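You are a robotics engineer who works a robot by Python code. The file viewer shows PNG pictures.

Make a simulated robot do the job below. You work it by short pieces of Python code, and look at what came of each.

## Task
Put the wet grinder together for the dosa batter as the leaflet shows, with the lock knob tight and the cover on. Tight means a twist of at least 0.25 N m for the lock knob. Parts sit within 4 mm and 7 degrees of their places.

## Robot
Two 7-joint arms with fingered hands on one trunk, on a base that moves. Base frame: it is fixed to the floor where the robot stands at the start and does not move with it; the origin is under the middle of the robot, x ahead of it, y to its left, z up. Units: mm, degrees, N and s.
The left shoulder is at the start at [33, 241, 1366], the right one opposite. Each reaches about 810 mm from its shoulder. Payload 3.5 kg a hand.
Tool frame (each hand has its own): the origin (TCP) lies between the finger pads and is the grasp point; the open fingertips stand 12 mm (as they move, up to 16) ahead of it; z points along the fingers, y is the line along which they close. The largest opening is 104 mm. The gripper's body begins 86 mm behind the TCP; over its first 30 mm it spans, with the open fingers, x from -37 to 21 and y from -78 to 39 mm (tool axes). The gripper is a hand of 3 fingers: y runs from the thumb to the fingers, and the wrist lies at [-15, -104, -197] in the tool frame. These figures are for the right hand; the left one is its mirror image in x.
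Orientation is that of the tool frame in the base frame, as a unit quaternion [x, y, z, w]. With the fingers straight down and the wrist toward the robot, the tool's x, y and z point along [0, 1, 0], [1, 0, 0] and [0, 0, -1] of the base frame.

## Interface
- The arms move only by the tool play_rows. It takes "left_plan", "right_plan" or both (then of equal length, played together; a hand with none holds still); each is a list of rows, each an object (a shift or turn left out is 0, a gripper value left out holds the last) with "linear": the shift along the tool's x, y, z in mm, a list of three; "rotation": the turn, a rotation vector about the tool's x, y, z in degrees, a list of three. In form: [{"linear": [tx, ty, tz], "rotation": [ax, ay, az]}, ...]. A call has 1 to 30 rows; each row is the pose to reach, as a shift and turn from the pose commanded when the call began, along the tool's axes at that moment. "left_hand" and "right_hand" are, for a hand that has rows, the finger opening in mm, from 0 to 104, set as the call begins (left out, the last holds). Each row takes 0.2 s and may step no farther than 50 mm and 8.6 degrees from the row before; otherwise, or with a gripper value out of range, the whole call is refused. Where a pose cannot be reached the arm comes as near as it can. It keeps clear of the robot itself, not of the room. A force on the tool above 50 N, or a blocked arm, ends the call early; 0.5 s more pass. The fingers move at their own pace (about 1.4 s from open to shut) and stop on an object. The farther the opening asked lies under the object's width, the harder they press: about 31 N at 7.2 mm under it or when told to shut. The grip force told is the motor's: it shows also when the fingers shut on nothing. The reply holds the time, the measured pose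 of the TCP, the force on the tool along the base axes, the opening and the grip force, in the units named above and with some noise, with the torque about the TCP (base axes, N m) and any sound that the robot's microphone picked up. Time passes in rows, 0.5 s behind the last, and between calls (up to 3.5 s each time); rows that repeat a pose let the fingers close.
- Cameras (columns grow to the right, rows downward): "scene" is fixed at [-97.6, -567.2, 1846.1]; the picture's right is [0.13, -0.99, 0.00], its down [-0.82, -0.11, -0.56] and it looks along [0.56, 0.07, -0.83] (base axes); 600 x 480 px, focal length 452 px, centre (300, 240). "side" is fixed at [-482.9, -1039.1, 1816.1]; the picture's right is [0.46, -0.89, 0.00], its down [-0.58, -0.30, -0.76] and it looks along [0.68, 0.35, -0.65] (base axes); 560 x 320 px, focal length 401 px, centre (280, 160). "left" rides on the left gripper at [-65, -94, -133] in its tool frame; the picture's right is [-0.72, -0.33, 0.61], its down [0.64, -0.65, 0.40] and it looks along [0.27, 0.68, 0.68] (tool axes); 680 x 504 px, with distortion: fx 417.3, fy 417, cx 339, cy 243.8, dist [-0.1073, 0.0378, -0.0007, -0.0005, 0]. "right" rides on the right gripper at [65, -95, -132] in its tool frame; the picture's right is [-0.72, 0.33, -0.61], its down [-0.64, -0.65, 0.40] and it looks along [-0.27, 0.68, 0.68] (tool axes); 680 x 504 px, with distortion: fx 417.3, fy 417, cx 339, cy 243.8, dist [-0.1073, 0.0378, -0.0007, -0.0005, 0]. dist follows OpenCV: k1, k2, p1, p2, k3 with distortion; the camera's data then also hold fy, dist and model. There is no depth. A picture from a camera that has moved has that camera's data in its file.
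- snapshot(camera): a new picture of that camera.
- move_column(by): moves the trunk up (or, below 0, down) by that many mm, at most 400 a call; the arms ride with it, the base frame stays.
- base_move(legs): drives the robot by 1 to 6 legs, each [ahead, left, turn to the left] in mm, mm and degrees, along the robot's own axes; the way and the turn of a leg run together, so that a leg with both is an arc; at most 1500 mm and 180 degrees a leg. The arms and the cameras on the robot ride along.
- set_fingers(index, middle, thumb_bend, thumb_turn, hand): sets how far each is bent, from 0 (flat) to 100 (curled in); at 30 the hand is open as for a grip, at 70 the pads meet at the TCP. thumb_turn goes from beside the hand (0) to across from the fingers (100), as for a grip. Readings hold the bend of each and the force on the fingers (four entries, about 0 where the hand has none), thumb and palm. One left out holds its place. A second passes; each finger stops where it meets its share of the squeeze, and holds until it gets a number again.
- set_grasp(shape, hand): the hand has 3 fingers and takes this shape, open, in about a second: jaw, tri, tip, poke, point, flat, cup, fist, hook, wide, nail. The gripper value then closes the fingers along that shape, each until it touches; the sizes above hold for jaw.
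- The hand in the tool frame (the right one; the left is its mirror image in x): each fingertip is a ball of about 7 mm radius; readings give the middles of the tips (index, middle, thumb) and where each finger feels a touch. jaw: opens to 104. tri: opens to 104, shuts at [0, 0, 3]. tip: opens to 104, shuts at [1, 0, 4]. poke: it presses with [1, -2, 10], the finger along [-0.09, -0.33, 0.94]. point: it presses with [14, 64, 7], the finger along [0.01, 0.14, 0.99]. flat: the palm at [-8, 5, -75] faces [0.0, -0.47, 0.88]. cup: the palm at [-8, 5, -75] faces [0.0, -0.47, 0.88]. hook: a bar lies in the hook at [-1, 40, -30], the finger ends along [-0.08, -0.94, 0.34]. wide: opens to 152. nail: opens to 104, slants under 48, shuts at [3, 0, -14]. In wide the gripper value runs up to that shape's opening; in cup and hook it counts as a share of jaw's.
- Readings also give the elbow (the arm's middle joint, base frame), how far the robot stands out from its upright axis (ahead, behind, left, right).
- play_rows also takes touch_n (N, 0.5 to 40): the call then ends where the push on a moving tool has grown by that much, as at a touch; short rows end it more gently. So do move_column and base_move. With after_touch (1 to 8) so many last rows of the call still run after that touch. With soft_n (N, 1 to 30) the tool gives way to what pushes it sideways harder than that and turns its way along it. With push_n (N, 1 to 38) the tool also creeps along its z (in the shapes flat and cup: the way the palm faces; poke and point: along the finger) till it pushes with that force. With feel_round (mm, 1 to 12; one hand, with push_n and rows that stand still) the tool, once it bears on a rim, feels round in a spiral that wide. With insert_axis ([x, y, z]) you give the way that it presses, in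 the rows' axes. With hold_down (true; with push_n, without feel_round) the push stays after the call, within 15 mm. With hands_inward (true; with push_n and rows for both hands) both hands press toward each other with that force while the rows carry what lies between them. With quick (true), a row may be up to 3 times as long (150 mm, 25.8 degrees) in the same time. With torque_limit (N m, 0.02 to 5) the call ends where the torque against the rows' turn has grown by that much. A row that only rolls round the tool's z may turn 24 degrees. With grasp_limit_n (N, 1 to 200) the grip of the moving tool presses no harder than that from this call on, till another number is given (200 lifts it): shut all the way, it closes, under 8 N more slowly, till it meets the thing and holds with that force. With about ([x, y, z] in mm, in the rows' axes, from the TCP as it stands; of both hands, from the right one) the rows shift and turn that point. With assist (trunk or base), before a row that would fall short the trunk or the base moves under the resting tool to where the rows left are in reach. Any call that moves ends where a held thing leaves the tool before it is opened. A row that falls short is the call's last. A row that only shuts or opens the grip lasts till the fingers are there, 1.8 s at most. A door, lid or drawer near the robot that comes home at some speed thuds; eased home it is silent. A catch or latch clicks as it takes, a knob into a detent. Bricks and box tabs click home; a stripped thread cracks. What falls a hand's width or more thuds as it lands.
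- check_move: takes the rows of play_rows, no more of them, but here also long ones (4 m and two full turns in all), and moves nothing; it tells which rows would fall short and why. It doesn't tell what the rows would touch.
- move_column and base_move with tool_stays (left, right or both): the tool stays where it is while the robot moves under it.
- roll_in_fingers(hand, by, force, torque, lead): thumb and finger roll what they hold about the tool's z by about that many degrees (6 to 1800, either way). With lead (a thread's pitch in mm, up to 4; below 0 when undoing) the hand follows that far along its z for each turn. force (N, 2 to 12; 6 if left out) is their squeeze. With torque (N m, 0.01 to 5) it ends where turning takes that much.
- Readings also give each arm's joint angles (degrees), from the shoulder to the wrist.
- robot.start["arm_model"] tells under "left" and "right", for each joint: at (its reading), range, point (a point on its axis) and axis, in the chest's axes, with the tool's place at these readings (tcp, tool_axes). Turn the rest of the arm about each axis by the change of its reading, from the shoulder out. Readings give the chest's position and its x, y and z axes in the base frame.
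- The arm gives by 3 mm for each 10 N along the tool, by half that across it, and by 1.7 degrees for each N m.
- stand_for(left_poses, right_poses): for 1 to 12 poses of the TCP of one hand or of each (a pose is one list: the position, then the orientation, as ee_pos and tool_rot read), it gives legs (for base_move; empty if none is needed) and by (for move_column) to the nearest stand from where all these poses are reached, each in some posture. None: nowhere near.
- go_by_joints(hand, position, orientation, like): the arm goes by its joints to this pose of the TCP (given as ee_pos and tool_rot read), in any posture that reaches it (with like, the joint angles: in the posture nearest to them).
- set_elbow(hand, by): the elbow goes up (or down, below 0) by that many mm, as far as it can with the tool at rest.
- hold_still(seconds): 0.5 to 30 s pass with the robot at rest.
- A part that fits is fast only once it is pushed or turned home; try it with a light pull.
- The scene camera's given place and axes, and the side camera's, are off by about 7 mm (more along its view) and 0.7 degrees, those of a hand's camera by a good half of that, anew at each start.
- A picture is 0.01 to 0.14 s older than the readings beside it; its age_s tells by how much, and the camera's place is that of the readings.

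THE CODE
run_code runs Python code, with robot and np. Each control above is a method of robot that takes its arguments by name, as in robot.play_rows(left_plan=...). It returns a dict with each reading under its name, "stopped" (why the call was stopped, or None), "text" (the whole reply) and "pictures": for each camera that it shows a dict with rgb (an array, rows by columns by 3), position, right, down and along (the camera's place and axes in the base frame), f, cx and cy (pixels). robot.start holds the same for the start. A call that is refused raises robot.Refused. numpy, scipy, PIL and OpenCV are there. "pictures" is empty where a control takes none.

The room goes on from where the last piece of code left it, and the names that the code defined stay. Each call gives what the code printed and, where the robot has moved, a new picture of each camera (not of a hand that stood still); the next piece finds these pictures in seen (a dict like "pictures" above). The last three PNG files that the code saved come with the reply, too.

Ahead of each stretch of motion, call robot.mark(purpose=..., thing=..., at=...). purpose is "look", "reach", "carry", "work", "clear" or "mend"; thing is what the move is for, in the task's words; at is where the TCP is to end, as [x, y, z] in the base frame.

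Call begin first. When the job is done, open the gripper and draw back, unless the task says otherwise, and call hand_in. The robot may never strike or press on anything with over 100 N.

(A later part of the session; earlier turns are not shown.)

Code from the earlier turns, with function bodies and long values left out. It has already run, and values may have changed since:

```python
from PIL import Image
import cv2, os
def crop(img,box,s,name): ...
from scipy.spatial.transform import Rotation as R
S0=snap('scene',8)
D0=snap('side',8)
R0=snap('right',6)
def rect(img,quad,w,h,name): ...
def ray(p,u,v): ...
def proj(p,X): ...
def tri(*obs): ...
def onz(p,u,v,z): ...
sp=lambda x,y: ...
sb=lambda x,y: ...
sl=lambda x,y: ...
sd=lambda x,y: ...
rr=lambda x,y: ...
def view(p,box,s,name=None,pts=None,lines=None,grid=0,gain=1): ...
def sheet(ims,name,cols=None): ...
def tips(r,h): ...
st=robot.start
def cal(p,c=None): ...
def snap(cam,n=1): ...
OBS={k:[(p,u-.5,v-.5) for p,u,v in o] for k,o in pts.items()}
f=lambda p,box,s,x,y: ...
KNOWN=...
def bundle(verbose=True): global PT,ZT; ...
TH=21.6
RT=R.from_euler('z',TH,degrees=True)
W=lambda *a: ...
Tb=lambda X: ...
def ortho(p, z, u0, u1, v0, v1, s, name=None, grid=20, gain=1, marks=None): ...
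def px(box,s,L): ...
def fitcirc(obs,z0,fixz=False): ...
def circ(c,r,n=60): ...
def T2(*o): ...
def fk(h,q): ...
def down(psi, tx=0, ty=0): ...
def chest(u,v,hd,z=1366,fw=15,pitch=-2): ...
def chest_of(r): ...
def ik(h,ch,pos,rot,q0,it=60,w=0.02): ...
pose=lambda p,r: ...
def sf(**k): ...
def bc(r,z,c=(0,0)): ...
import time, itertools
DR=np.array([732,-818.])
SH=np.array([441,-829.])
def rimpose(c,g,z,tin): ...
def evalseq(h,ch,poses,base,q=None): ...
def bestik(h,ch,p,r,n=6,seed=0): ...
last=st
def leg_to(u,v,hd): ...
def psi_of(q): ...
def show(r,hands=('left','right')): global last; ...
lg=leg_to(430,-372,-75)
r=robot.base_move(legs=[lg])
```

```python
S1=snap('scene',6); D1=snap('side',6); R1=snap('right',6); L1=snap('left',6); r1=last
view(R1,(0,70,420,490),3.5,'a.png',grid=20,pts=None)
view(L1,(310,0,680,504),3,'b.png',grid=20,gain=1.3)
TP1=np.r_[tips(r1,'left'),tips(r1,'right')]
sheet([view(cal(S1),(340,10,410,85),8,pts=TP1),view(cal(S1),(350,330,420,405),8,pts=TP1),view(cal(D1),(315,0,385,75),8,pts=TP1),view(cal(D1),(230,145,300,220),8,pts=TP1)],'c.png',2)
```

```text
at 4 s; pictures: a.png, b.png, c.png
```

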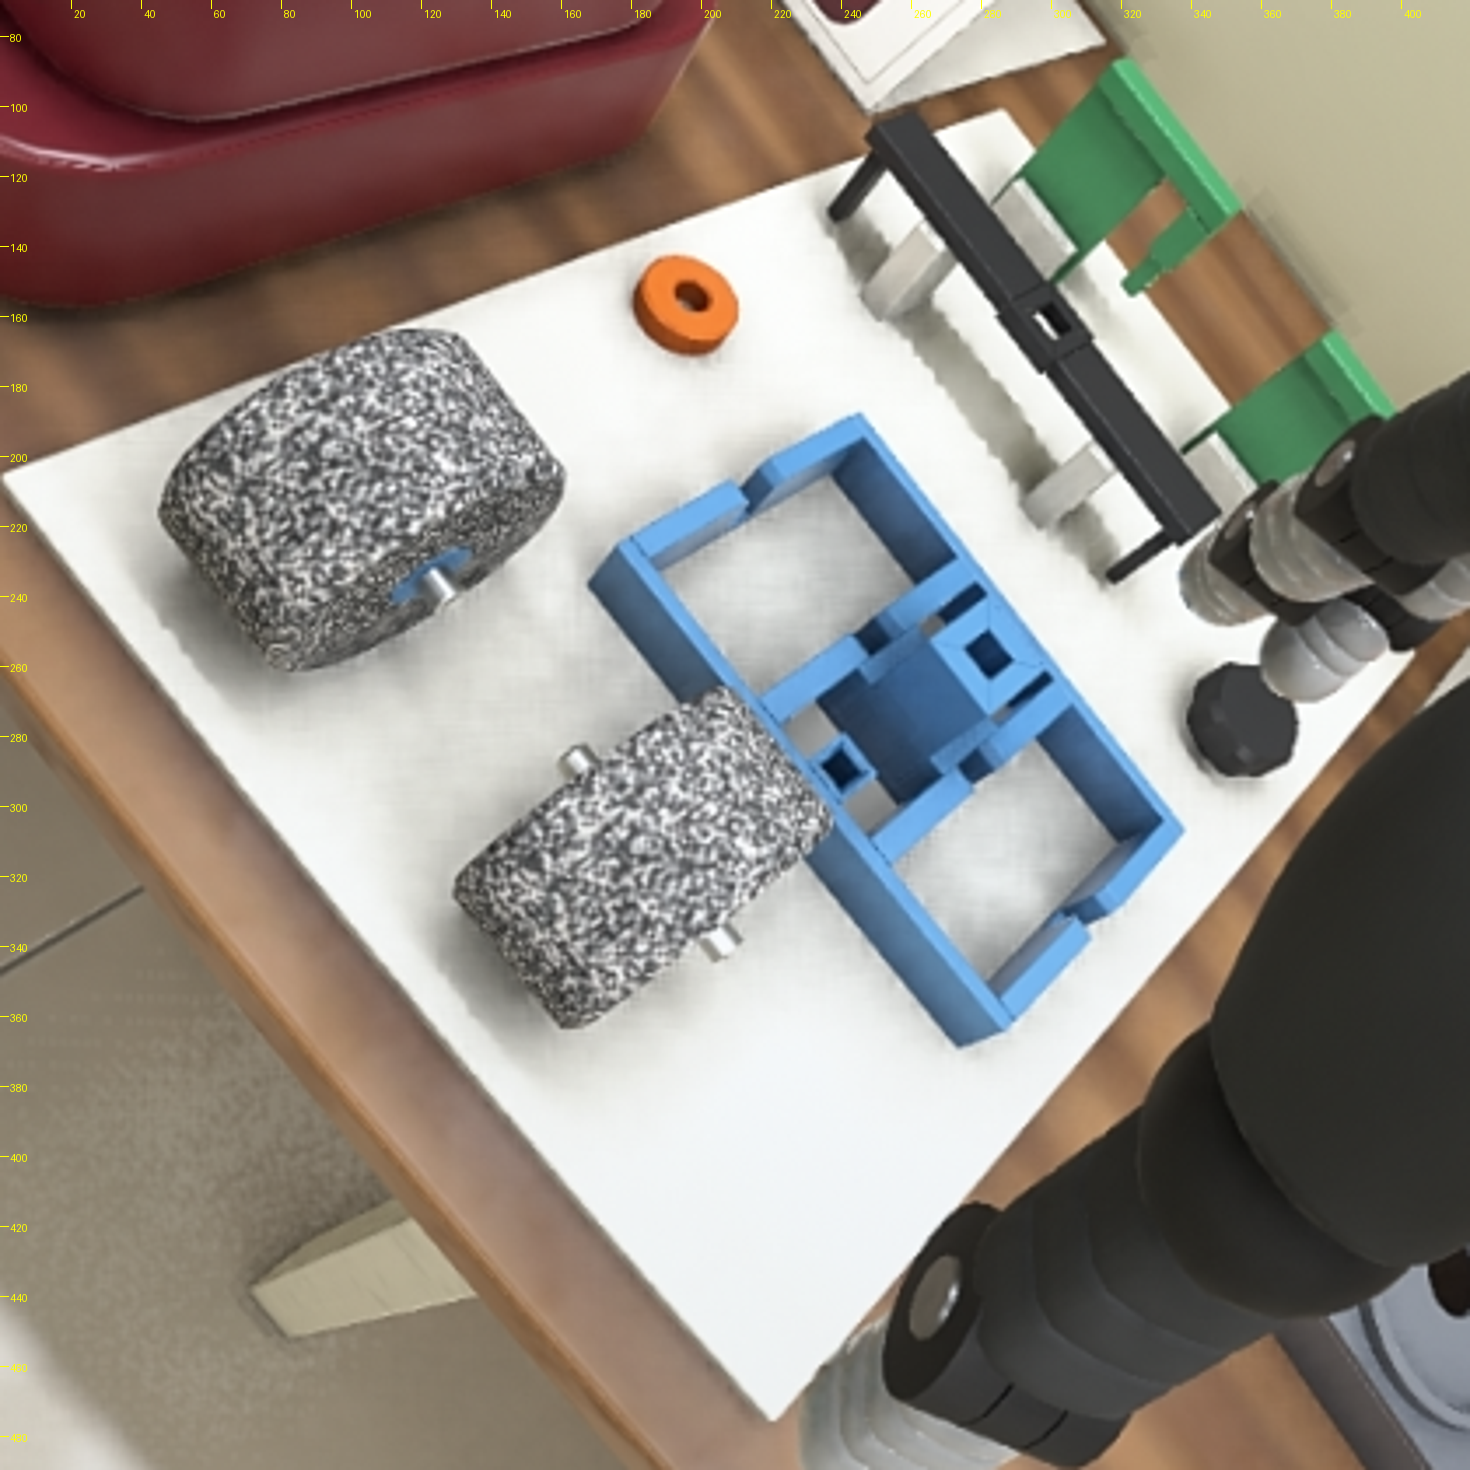

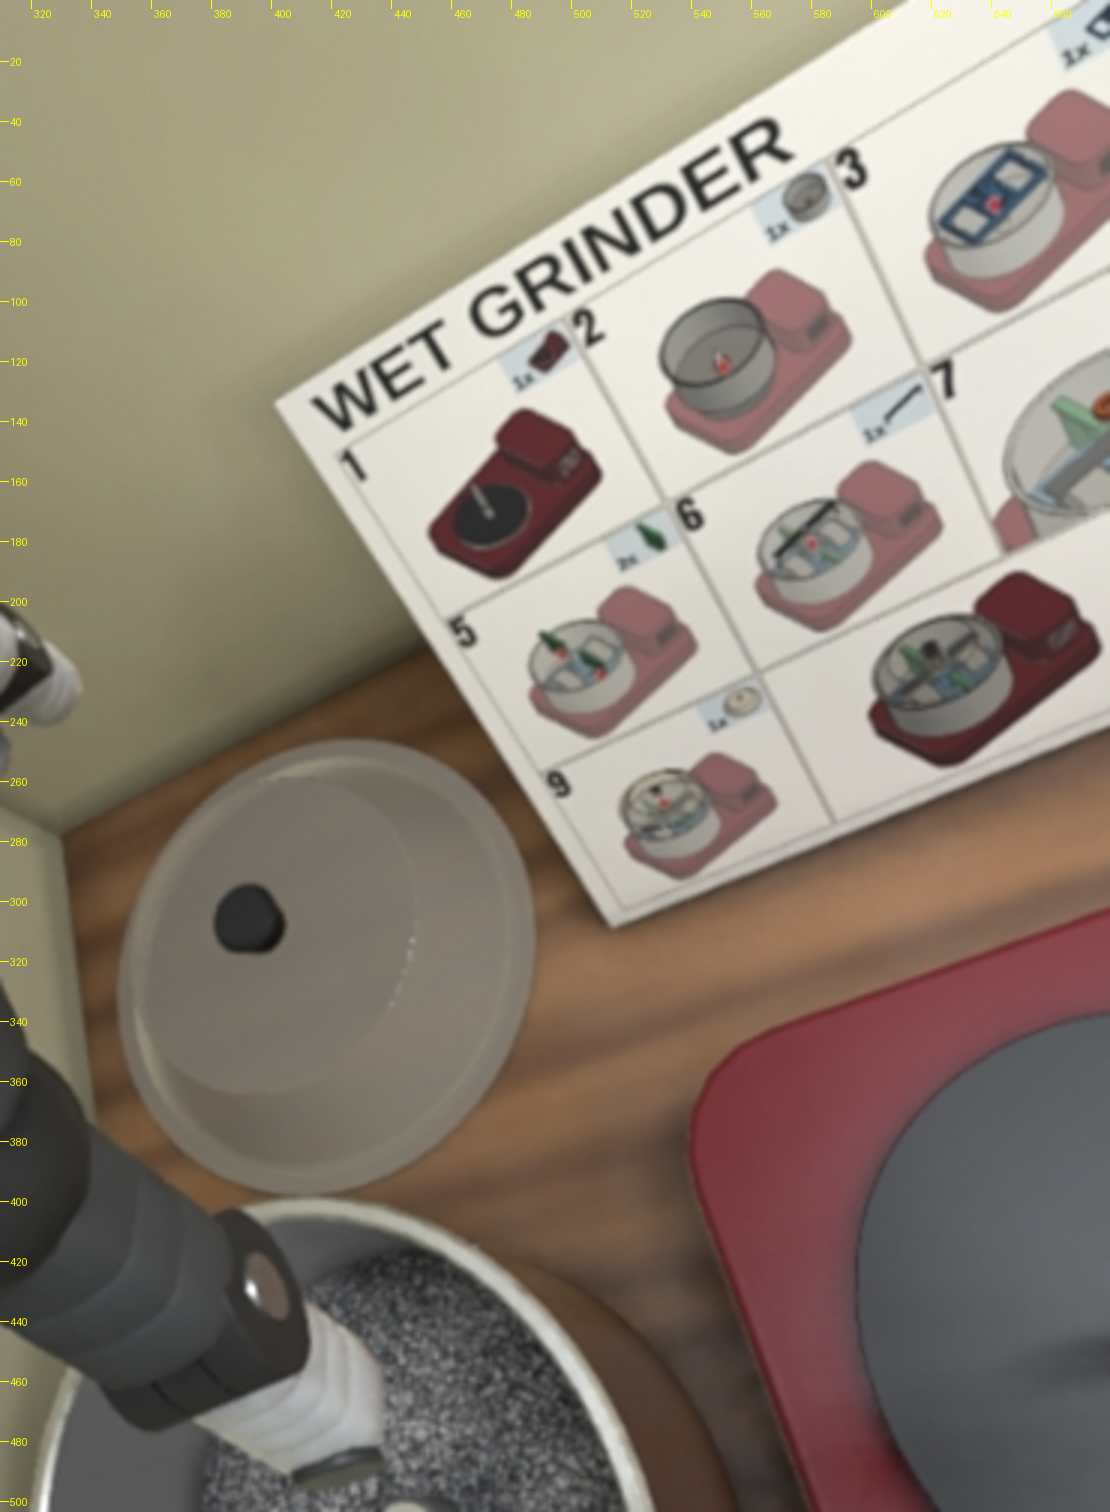

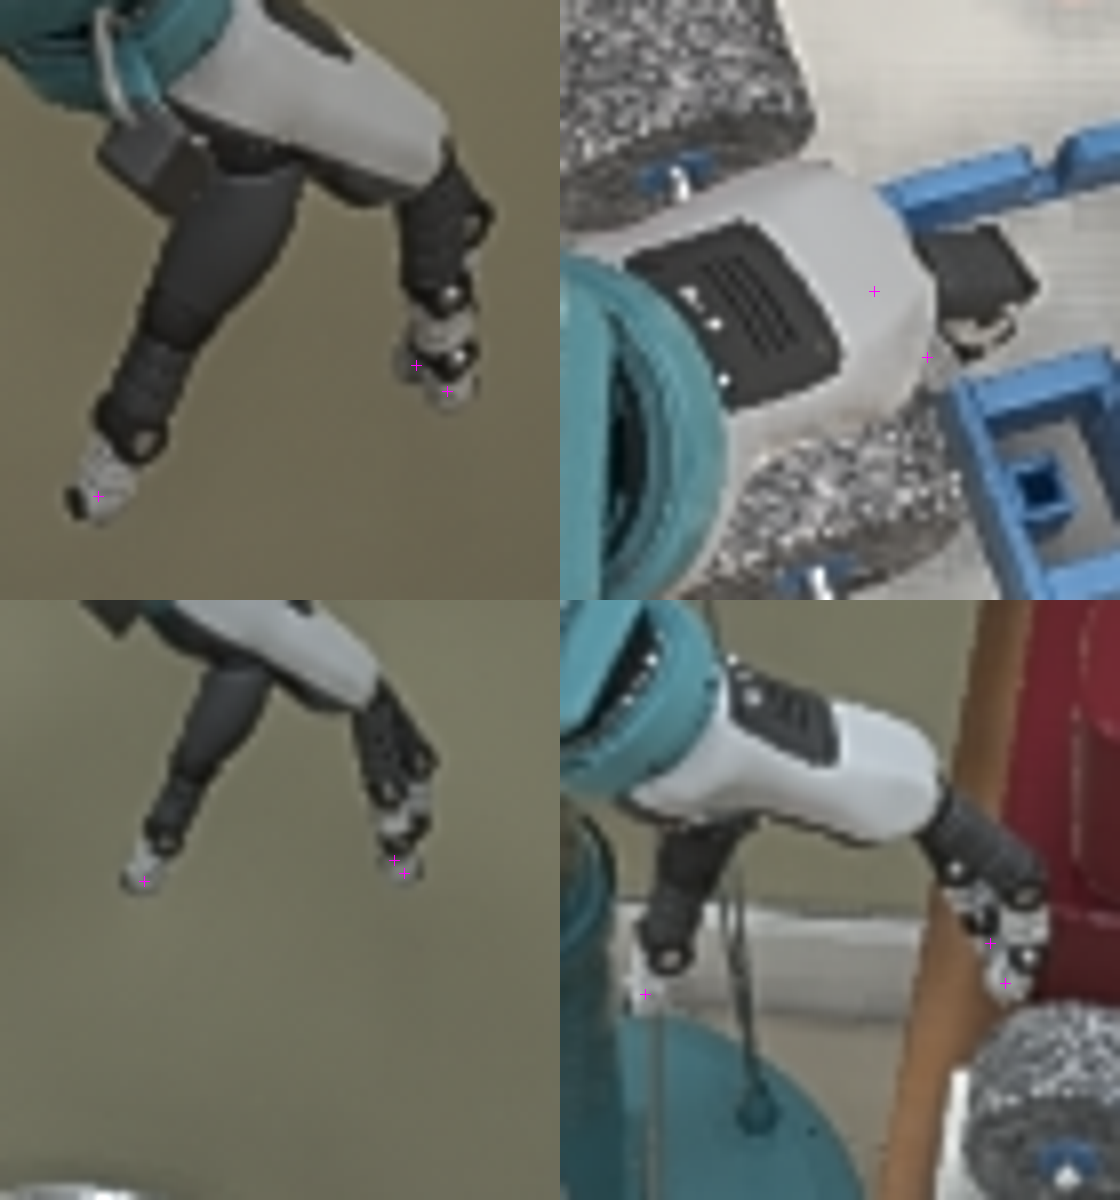

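```python
def add(name,p,bx,xy): OBS.setdefault(name,[]).append((p,*px(*bx,[xy])[0]))
E=((0,70),3.5); F_=((310,0),3)
for n,xy in dict(mat1=(3,478),mat2=(773,1421),mat3=(1003,108),washer=(691,296),hub=(989,653),barc=(1051,319),leafBR=(872,113)).items(): add(n,R1,E,xy)
A=((335,315),10);B=((270,190),13)
for n,a,b,c in [('sockN',(748,758),(580,748),(840,766)),('c+-',(968,279),(987,468),(860,413)),('c--',(1322,1070),(999,1132),(1185,829))]:
    add(n,S0,A,a);add(n,D0,B,b);add(n,R1,E,c)
for n,xy in dict(leafTL=(274,403),leafBL=(612,929),coverknob=(243,920)).items(): add(n,L1,F_,xy)
KNOWN+=[(TP1[1],*f(S1,(340,10),8,450,385),1.5),(TP1[2],*f(S1,(340,10),8,100,493),1.5),(TP1[2],*f(D1,(315,0),8,145,272),1),(TP1[5],*f(D1,(230,145),8,87,395),1),(TP1[4],*f(D1,(230,145),8,447,383),1)]
bundle()
for k in PT: print(k,Tb(PT[k]))
def leaflet(p,name,s=3.4):
    p=cal(p); a,b=np.meshgrid(np.linspace(0,1,int(420*s)),np.linspace(0,1,int(300*s)))
    X=PT['leafTL']+a.reshape(-1,1)*(PT['leafTR']-PT['leafTL'])+b.reshape(-1,1)*(PT['leafBL']-PT['leafTL'])
    uv=proj(p,X).astype(np.float32); Image.fromarray(cv2.remap(p['rgb'],uv[:,0].reshape(a.shape),uv[:,1].reshape(a.shape),cv2.INTER_CUBIC)).save(name)
leaflet(R1,'a.png'); leaflet(L1,'b.png')
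```

```text
{'scene': array([-1.6 , -9.28,  0.57,  0.52,  0.19,  0.03]), 'side': array([-4.61,  1.4 ,  3.95, -0.27, -0.05, -0.39]), 'right': array([ 4.52, -2.84,  2.14,  0.18, -0.23, -0.32]), 'left': array([-0.95,  0.64,  0.54,  0.05, -0.  , -0.28])}
ZT 766.6747285641359 cost 13.734186379627566
mat1 [ 383.7 -583.1  766.7] [ 0.1 -0.   0.3  0.3 -0.   0.1 -0.1 -0. ]
mat2 [  77.8 -703.8  766.6] [-0.6 -0.2 -0.2  0.3  0.3 -0.1]
mat3 [ 548.5 -997.9  766.7] [-0.4 -0.1  0.2  0.3  0.1 -0. ]
washer [ 430.7 -793.1  781.5] [ 0.  0. -0.  0. -0. -0.]
shafttop [ 718.6 -607.1 1004.8] [-0.2  0.2  0.1  0.2  0.1 -0.2]
shaftstep [ 718.6 -607.   890.9] [-0.1 -0.   0.4 -0.5 -0.   0.2]
coverknob [1093.  -753.5  839. ] [-0.2 -0.2  0.3 -0.1 -0.1  0.   0.1 -0. ]
hub [ 262.6 -816.1  839.3] [ 0.1 -0.1 -0.  -0.  -0.   0. ]
knob [ 228.7 -968.1  792.8] [-0.  0.  0. -0.]
barc [ 390.  -908.4  829.6] [ 0.3 -0.2 -0.1 -0.3 -0.1  0.3]
leafTL [ 982.4 -904.1 1028.3] [ 0.4  0.2 -0.2 -0.  -0.  -0.  -0.   0.1]
leafTR [  592.2 -1057.7  1028.3] [ 0.1  0.  -0.1 -0.1]
leafBR [ 536.7 -918.9  766.4] [-0.   0.2  0.  -0.   0.  -0.1]
leafBL [ 930.6 -765.7  766.4] [-0.  -0.2  0.   0.4  0.   0. ]
axle1 [ 316.8 -671.2  810.5] [ 0.2  0.5  0.4 -0.  -0.2 -0.3]
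axle2 [ 205.1 -714.7  810.4] [ 0.   0.3  0.1 -0.5]
tabFL [1075.1 -287.2  766.6] [ 0.2  0.4 -0.3 -0.5 -0.1 -0.1]
sockN [ 248.1 -778.5  795.8] [ 0.1 -0.2  0.2 -0.1 -0.   0.2]
c+- [ 371.7 -833.4  797. ] [ 0.3 -0.2 -0.4  0.2 -0.  -0. ]
c-- [ 194.3 -904.   797. ] [ 0.1  0.   0.1 -0.1 -0.1  0.1]
known [-0.3 -0.   1.  -0.  -0.3 -0.5  0.1  0.1  0.   0.2 -0.4 -0.3 -0.1  0.6
 -0.2  0.1 -0.3 -0.6  0.7 -0.1 -0.  -0.2  0.5 -0.6 -0.8  0.4  0.5 -0.4
  0.3 -0.1 -3.6 -2.   0.4  0.9  0.   1.2 -0.3 -0.  -0.3  0.2]
mat1 [ 142.1 -683.4  766.7]
mat2 [-186.8 -683.   766.6]
mat3 [  142.7 -1129.7   766.7]
washer [ 108.5 -895.9  781.5]
shafttop [ 444.7 -829.  1004.8]
shaftstep [ 444.7 -828.9  890.9]
coverknob [  738.8 -1103.    839. ]
hub [ -56.3 -855.5  839.3]
knob [-143.8 -984.3  792.8]
barc [  28.2 -988.2  829.6]
leafTL [  580.6 -1202.3  1028.3]
leafTR [  161.3 -1201.5  1028.3]
leafBR [  160.8 -1051.9   766.4]
leafBL [  583.3 -1054.5   766.4]
axle1 [  47.4 -740.7  810.5]
axle2 [ -72.4 -740.   810.4]
tabFL [ 893.9 -662.8  766.6]
sockN [ -55.9 -815.2  795.8]
c+- [  38.8 -911.8  797. ]
c-- [-152.1 -912.1  797. ]
at 4 s; pictures: a.png, b.png
```

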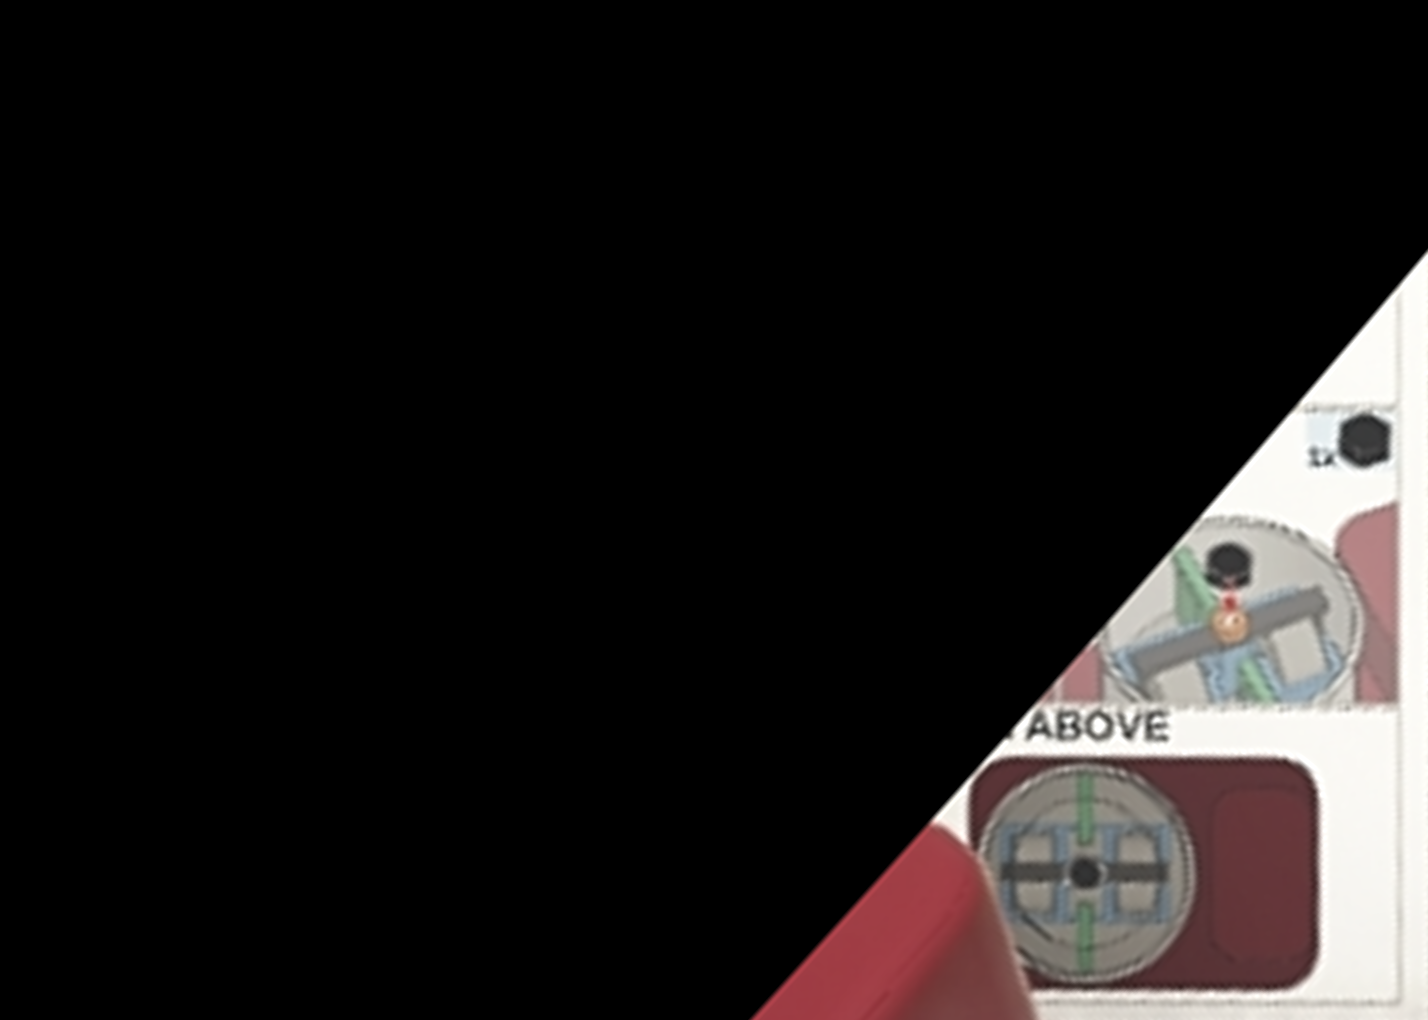

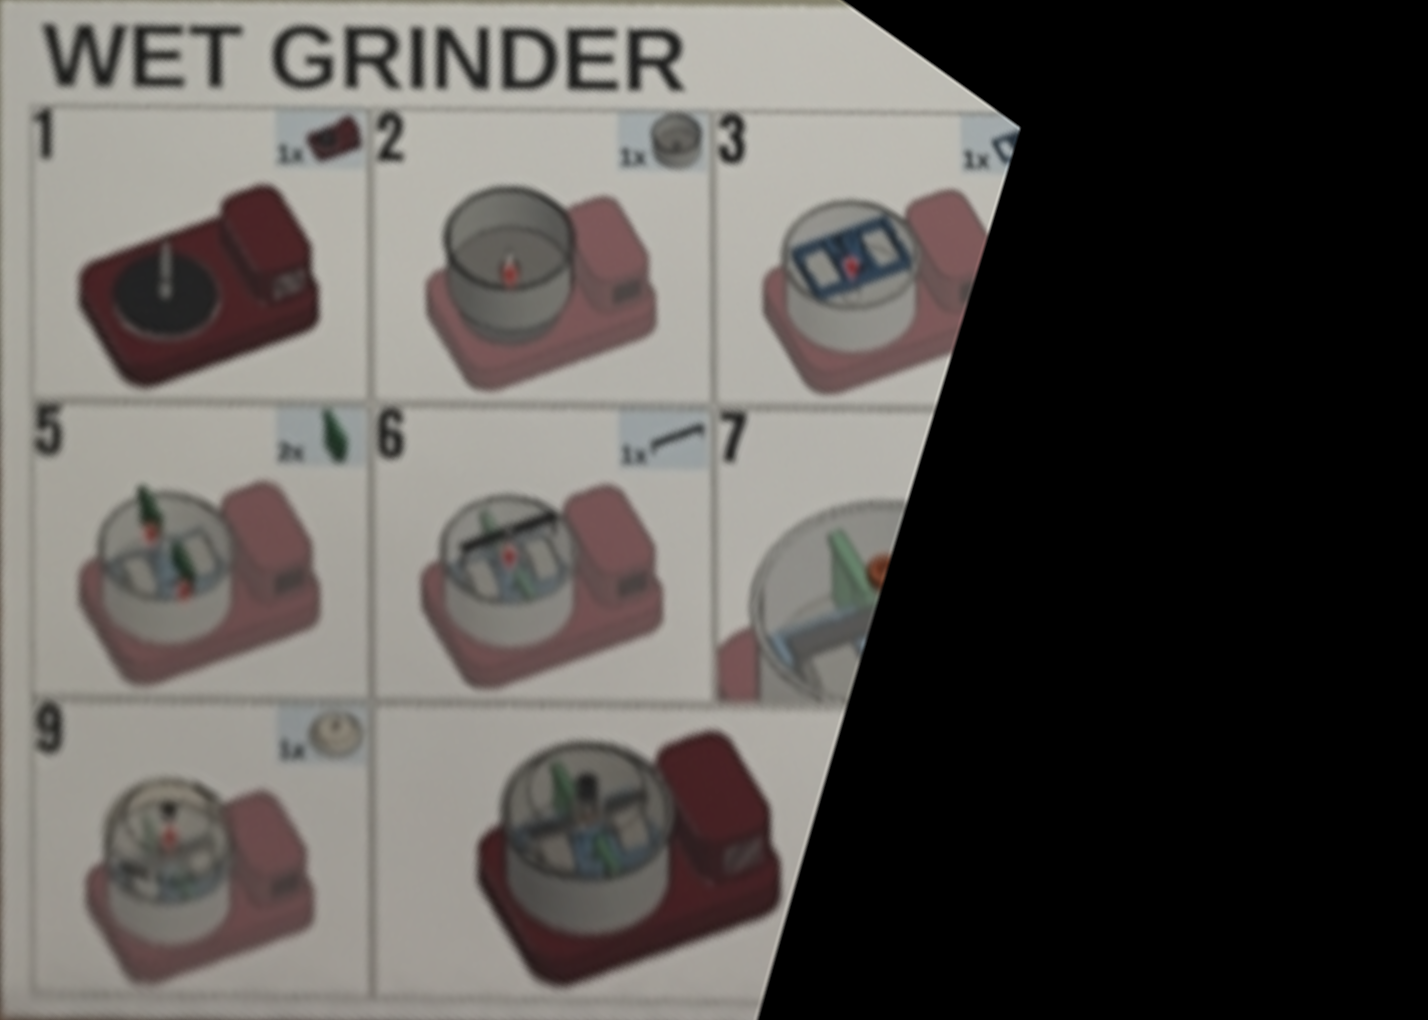

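```python
from scipy.interpolate import CubicSpline, PchipInterpolator
A=((270,92),8);B=((285,65),10);C=((290,0),7)
RIM=[(S0,px(*A,[(93,300),(130,205),(230,125),(400,93),(560,128),(670,205),(709,295),(680,385),(560,480),(400,514),(250,485),(130,395)])),
 (D0,px(*B,[(123,218),(170,145),(280,105),(400,100),(530,124),(630,180),(663,240),(620,310),(520,355),(400,367),(270,348),(160,290)])),
 (R0,px(*C,[(540,0),(650,135),(800,265),(900,320),(960,330),(1002,275),(965,145),(875,8)])),
 (L1,px(*F_,[(270,1217),(340,1218),(450,1255),(540,1335),(600,1430),(630,1505),(47,1500),(75,1395)]))]
print(fitcirc(RIM,900))
def cur(h): return np.array(last[h+'_ee_pos'],float),R.from_quat(last[h+'_tool_rot'])
def path(h,wps,n=None,v=38,w=7):
    """wps: list of (table-frame point, rotation or None). Smooth rows from the measured pose."""
    p0,r0=cur(h); Ps=[np.zeros(3)];Rs=[np.zeros(3)]
    for p,r in wps:
        Ps.append(r0.inv().apply(W(p)-p0)); Rs.append(Rs[-1] if r is None else (r0.inv()*r).as_rotvec(degrees=True))
    Y=np.c_[Ps,Rs]; d=np.diff(Y,axis=0); seg=np.maximum(np.maximum(np.linalg.norm(d[:,:3],axis=1)/v,np.linalg.norm(d[:,3:],axis=1)/w),1e-3)
    s=np.r_[0,np.cumsum(seg)]
    # interpolate in table axes so that vertical stretches stay vertical
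    Yt=np.c_[Tb(r0.apply(Y[:,:3])),Y[:,3:]]; sp_=PchipInterpolator(s,Yt)
    m=n or max(2,int(np.ceil(s[-1]+1.5)))
    while True:
        t=(np.arange(m)+.5); vel=np.minimum(1,np.minimum(t,m-t)/2.0); tt=np.cumsum(vel)/vel.sum()*s[-1]
        Z=sp_(tt); Z[:,:3]=r0.inv().apply(W(Z[:,:3]))
        dz=np.diff(np.r_[np.zeros((1,6)),Z],axis=0)
        if n or (np.linalg.norm(dz[:,:3],axis=1).max()<49 and np.linalg.norm(dz[:,3:],axis=1).max()<8.4): break
        m+=1
    return [{'linear':[float(a) for a in z[:3]],'rotation':[float(a) for a in z[3:]]} for z in Z]
def plans(left=None,right=None,n=None,**k):
    d={h:w for h,w in (('left',left),('right',right)) if w}
    n=n or max(len(path(h,w,**k)) for h,w in d.items())
    return {h+'_plan':path(h,w,n=n,**k) for h,w in d.items()}
def simulate(pl,every=3):
    ch=chest_of(last)
    for key,rows in pl.items():
        h=key[:-5]; p0,r0=cur(h); q=last[h+'_joint angles']; print(h,len(rows),'rows')
        for i,row in enumerate(rows):
            p=p0+r0.apply(row['linear']); q,e,m,P=ik(h,ch,p,r0*R.from_rotvec(row['rotation'],degrees=True),q,it=12)
            if i%every==every-1 or i==len(rows)-1 or e>3: print('  ',i,Tb(p).round(),round(e),round(m),q.round(),'elb',P[3].round())
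def check(pl): print(robot.check_move(**pl)['text'])
DR=np.array([736.,-819.]); G=-48; dG=np.array([np.cos(np.radians(G)),np.sin(np.radians(G))])
pL=DR+119.5*dG; pR=DR-119.5*dG
pl=plans(left=[((*(pL+[-50,5]),1090),down(-55)),((*pL,960),down(G))],
         right=[((220,-770,1070),down(-68)),((520,-765,1060),down(-55)),((*pR,960),down(G))],v=42)
simulate(pl); check(pl)
```

```text
(array([ 736.4, -819.5,  900.3]), np.float64(117.7), array([ 1.4, -1.3, -0.2, -0.9, -1.9, -0.3,  0.4, -1.8, -1. ,  2.6,  3. ,
        1.2,  0.8,  0.3, -2. , -4. , -2.1,  0.5,  1.8, -1.5, -2. , -1.6,
       -0.1,  0.3, -2.3,  0. , -0.8, -1.5, -1.8, -1.7,  0.9, -1.1,  4.1,
        2.3,  2. ,  0.6, -0.1, -0. ,  4.3,  3.7]))
left 21 rows
   2 [ 609. -892. 1209.] 0 8 [  66.    3.  -45.   89.   20. -107.   50.] elb [ 743. -615. 1249.]
   5 [ 667. -895. 1180.] 0 15 [  68.   15.  -54.   90.   29. -100.   58.] elb [ 800. -598. 1261.]
   8 [ 716. -899. 1145.] 0 22 [ 70.  23. -61.  88.  33. -93.  64.] elb [ 835. -581. 1269.]
   11 [ 755. -902. 1105.] 0 29 [ 69.  27. -67.  84.  34. -86.  68.] elb [ 851. -568. 1267.]
   14 [ 784. -904. 1059.] 0 36 [ 67.  28. -70.  79.  32. -79.  71.] elb [ 854. -560. 1256.]
   17 [ 806. -907. 1002.] 0 43 [ 63.  27. -72.  70.  29. -72.  73.] elb [ 845. -557. 1236.]
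   20 [ 816. -908.  960.] 0 47 [ 60.  24. -72.  62.  26. -66.  74.] elb [ 831. -557. 1219.]
right 21 rows
   2 [  -9. -704. 1062.] 0 18 [-34.  24.  64. 126.  67. -85. -26.] elb [  28. -366. 1145.]
   5 [ 109. -753. 1068.] 0 6 [-27.  31.  42. 138.  52. -84.  -3.] elb [  16. -414. 1138.]
   8 [ 230. -770. 1070.] 0 0 [-12.  41.   8. 144.  36. -87.  22.] elb [   7. -496. 1141.]
   11 [ 360. -769. 1068.] 0 4 [ 16.  35. -30. 140.  22. -96.  37.] elb [  74. -593. 1125.]
   14 [ 486. -766. 1062.] 0 18 [ 33.  20. -51. 125.  15. -97.  42.] elb [ 173. -650. 1125.]
   17 [ 593. -752. 1024.] 0 28 [ 41.   7. -64. 105.  12. -87.  47.] elb [ 250. -662. 1136.]
   20 [ 656. -730.  960.] 0 21 [ 41.  -2. -73.  86.   9. -74.  50.] elb [ 296. -646. 1137.]
every row is in reach
left fingertips at the last pose, as now bent (base frame): [[1141.0, -575.0, 956.0], [1150.0, -560.0, 955.0], [1039.0, -517.0, 958.0]]
right fingertips at the last pose, as now bent (base frame): [[934.0, -458.0, 958.0], [927.0, -474.0, 957.0], [826.0, -411.0, 959.0]]
at 4 s; pictures: scene, side
```

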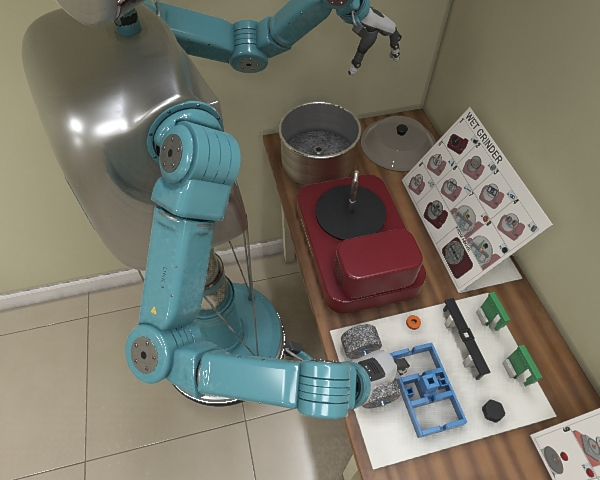

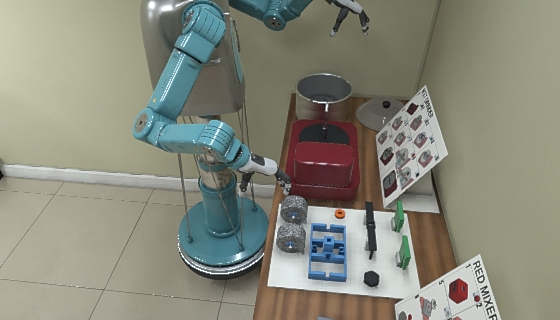

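```python
pl=plans(left=[((650,-895,1140),down(-68)),((730,-902,1080),down(-60))],right=[((200,-780,1068),down(-69)),((350,-785,1068),down(-62))],v=42)
robot.mark(purpose='reach',thing='drum',at=[float(a) for a in W(*pR,885)])
r=robot.play_rows(**pl,left_hand=50,right_hand=50); show(r)
S2=snap('scene',3); D2=snap('side',3); R2=snap('right',6); L2=snap('left',6); r2=last
leaflet(R2,'a.png')
```

```text
t 6.8 stopped: None | base [ 432.4 -374.9] -75.1 chest [ 435.6 -386.7 1366.5] pitch 2.0
  left [ 730.6 -902.7 1080.6] psi -59.9 lean [-0.1  0.1] F [-0.7  0.3 -0.4] M [0.006, -0.013, 0.01] w 49.7 g 0.1
     q [ 56.  19. -50.  84.  20. -89.  56.] elbow [ 812. -564. 1206.] ff [0.0, 0.0, 0.1, 0.1, 0.0, 0.0]
  right [ 349.4 -784.5 1069.8] psi -62.2 lean [-0.3  0.1] F [0.8 0.1 0.7] M [-0.028, 0.011, -0.03] w 49.8 g 0.1
     q [  10.   21.  -15.  138.   18. -100.   17.] elbow [ 129. -559. 1088.] ff [0.0, 0.1, 0.0, 0.1, 0.0, 0.0]
  >> left joints allow a turn about the tool's z of: [100.0, -70.0]
  >> right joints allow a turn about the tool's z of: [50.0, -240.0]
at 7 s; pictures: scene, right, left, side, a.png
```

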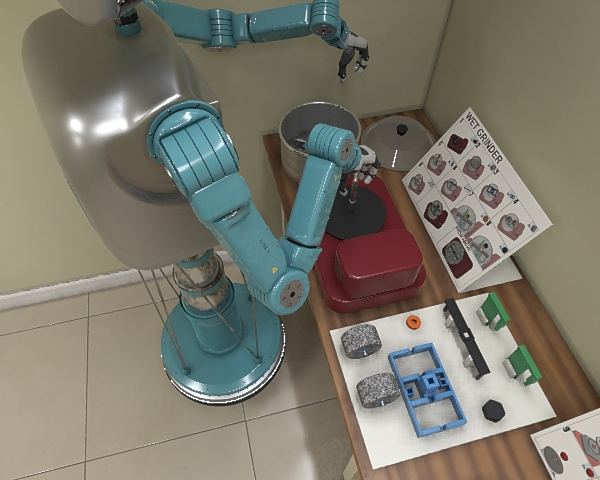

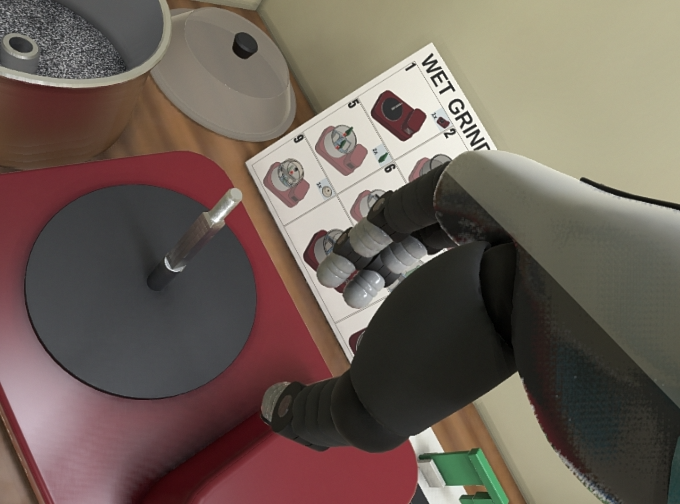

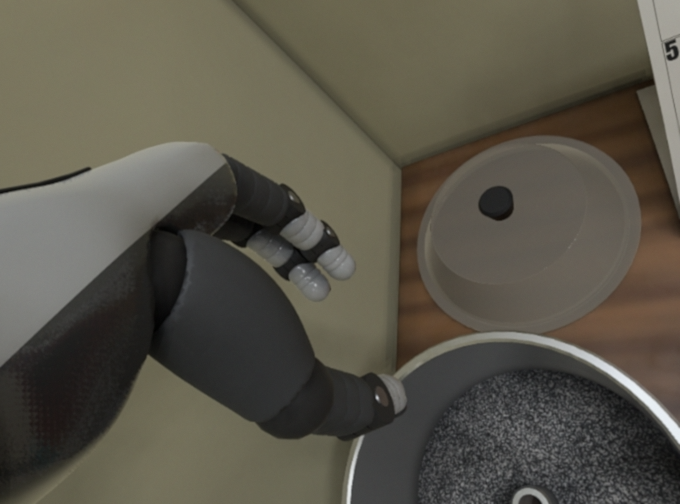

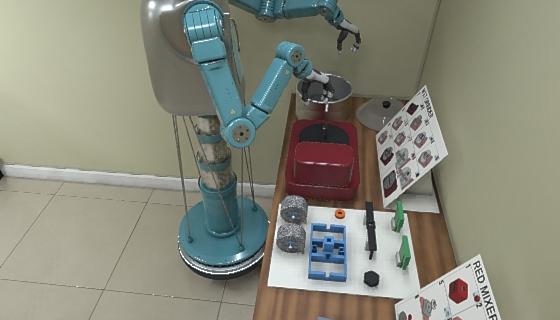

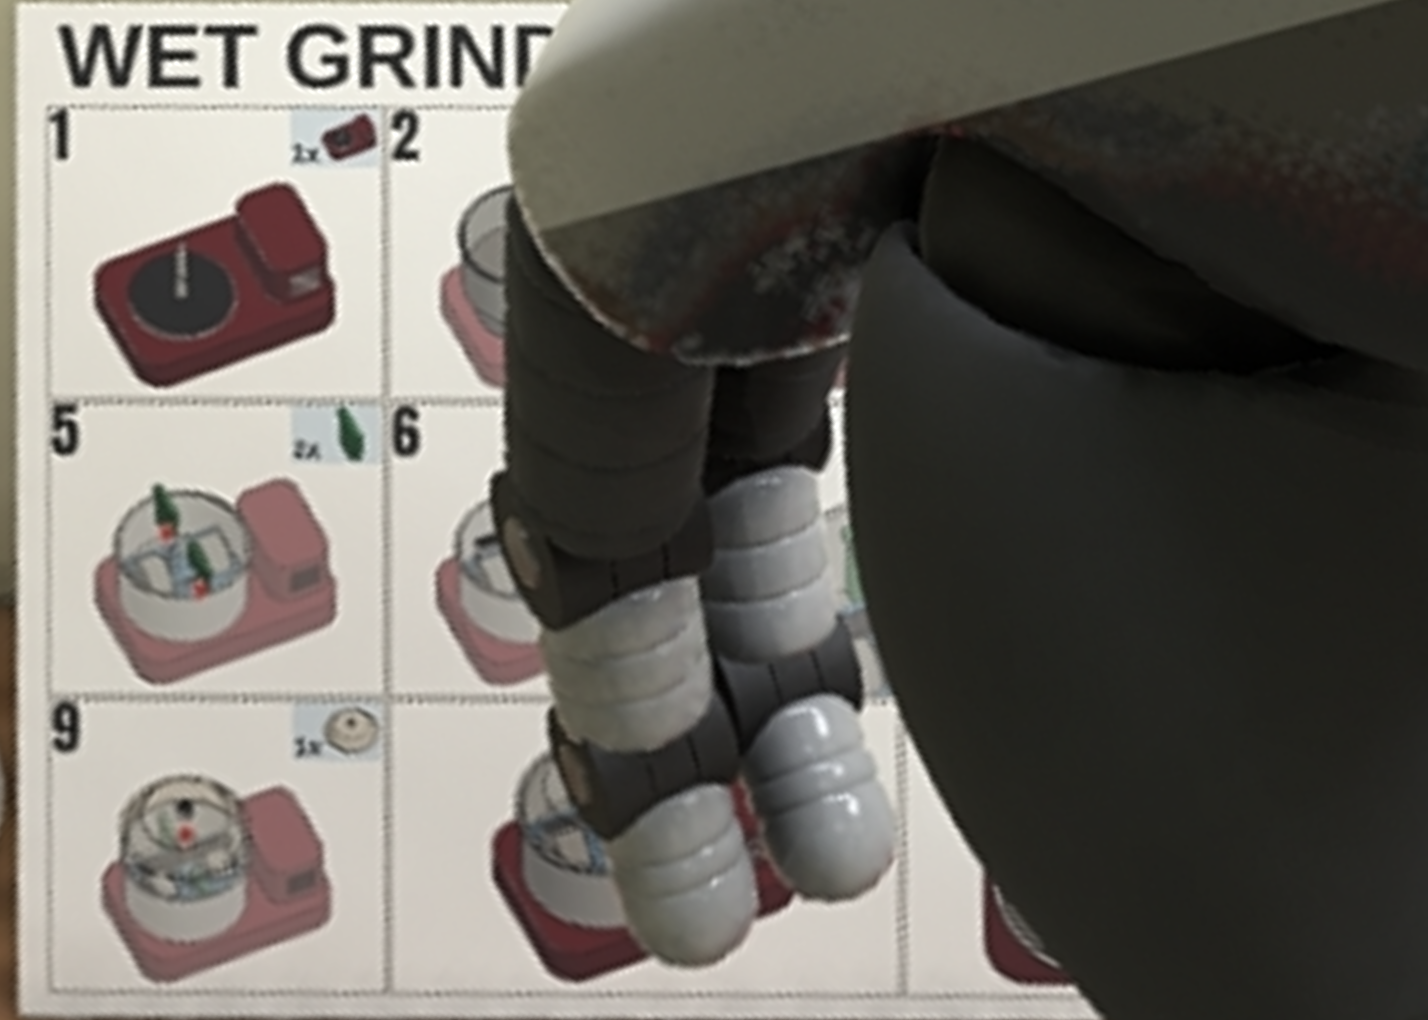

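```python
view(R2,(0,0,450,410),3.4,'a.png',grid=20)
view(L2,(330,120,680,504),3.6,'b.png',grid=20,gain=1.3)
view(R2,(130,175,260,305),9,'c.png',grid=10,gain=1.3)
```

```text
at 7 s; pictures: a.png, b.png, c.png
```

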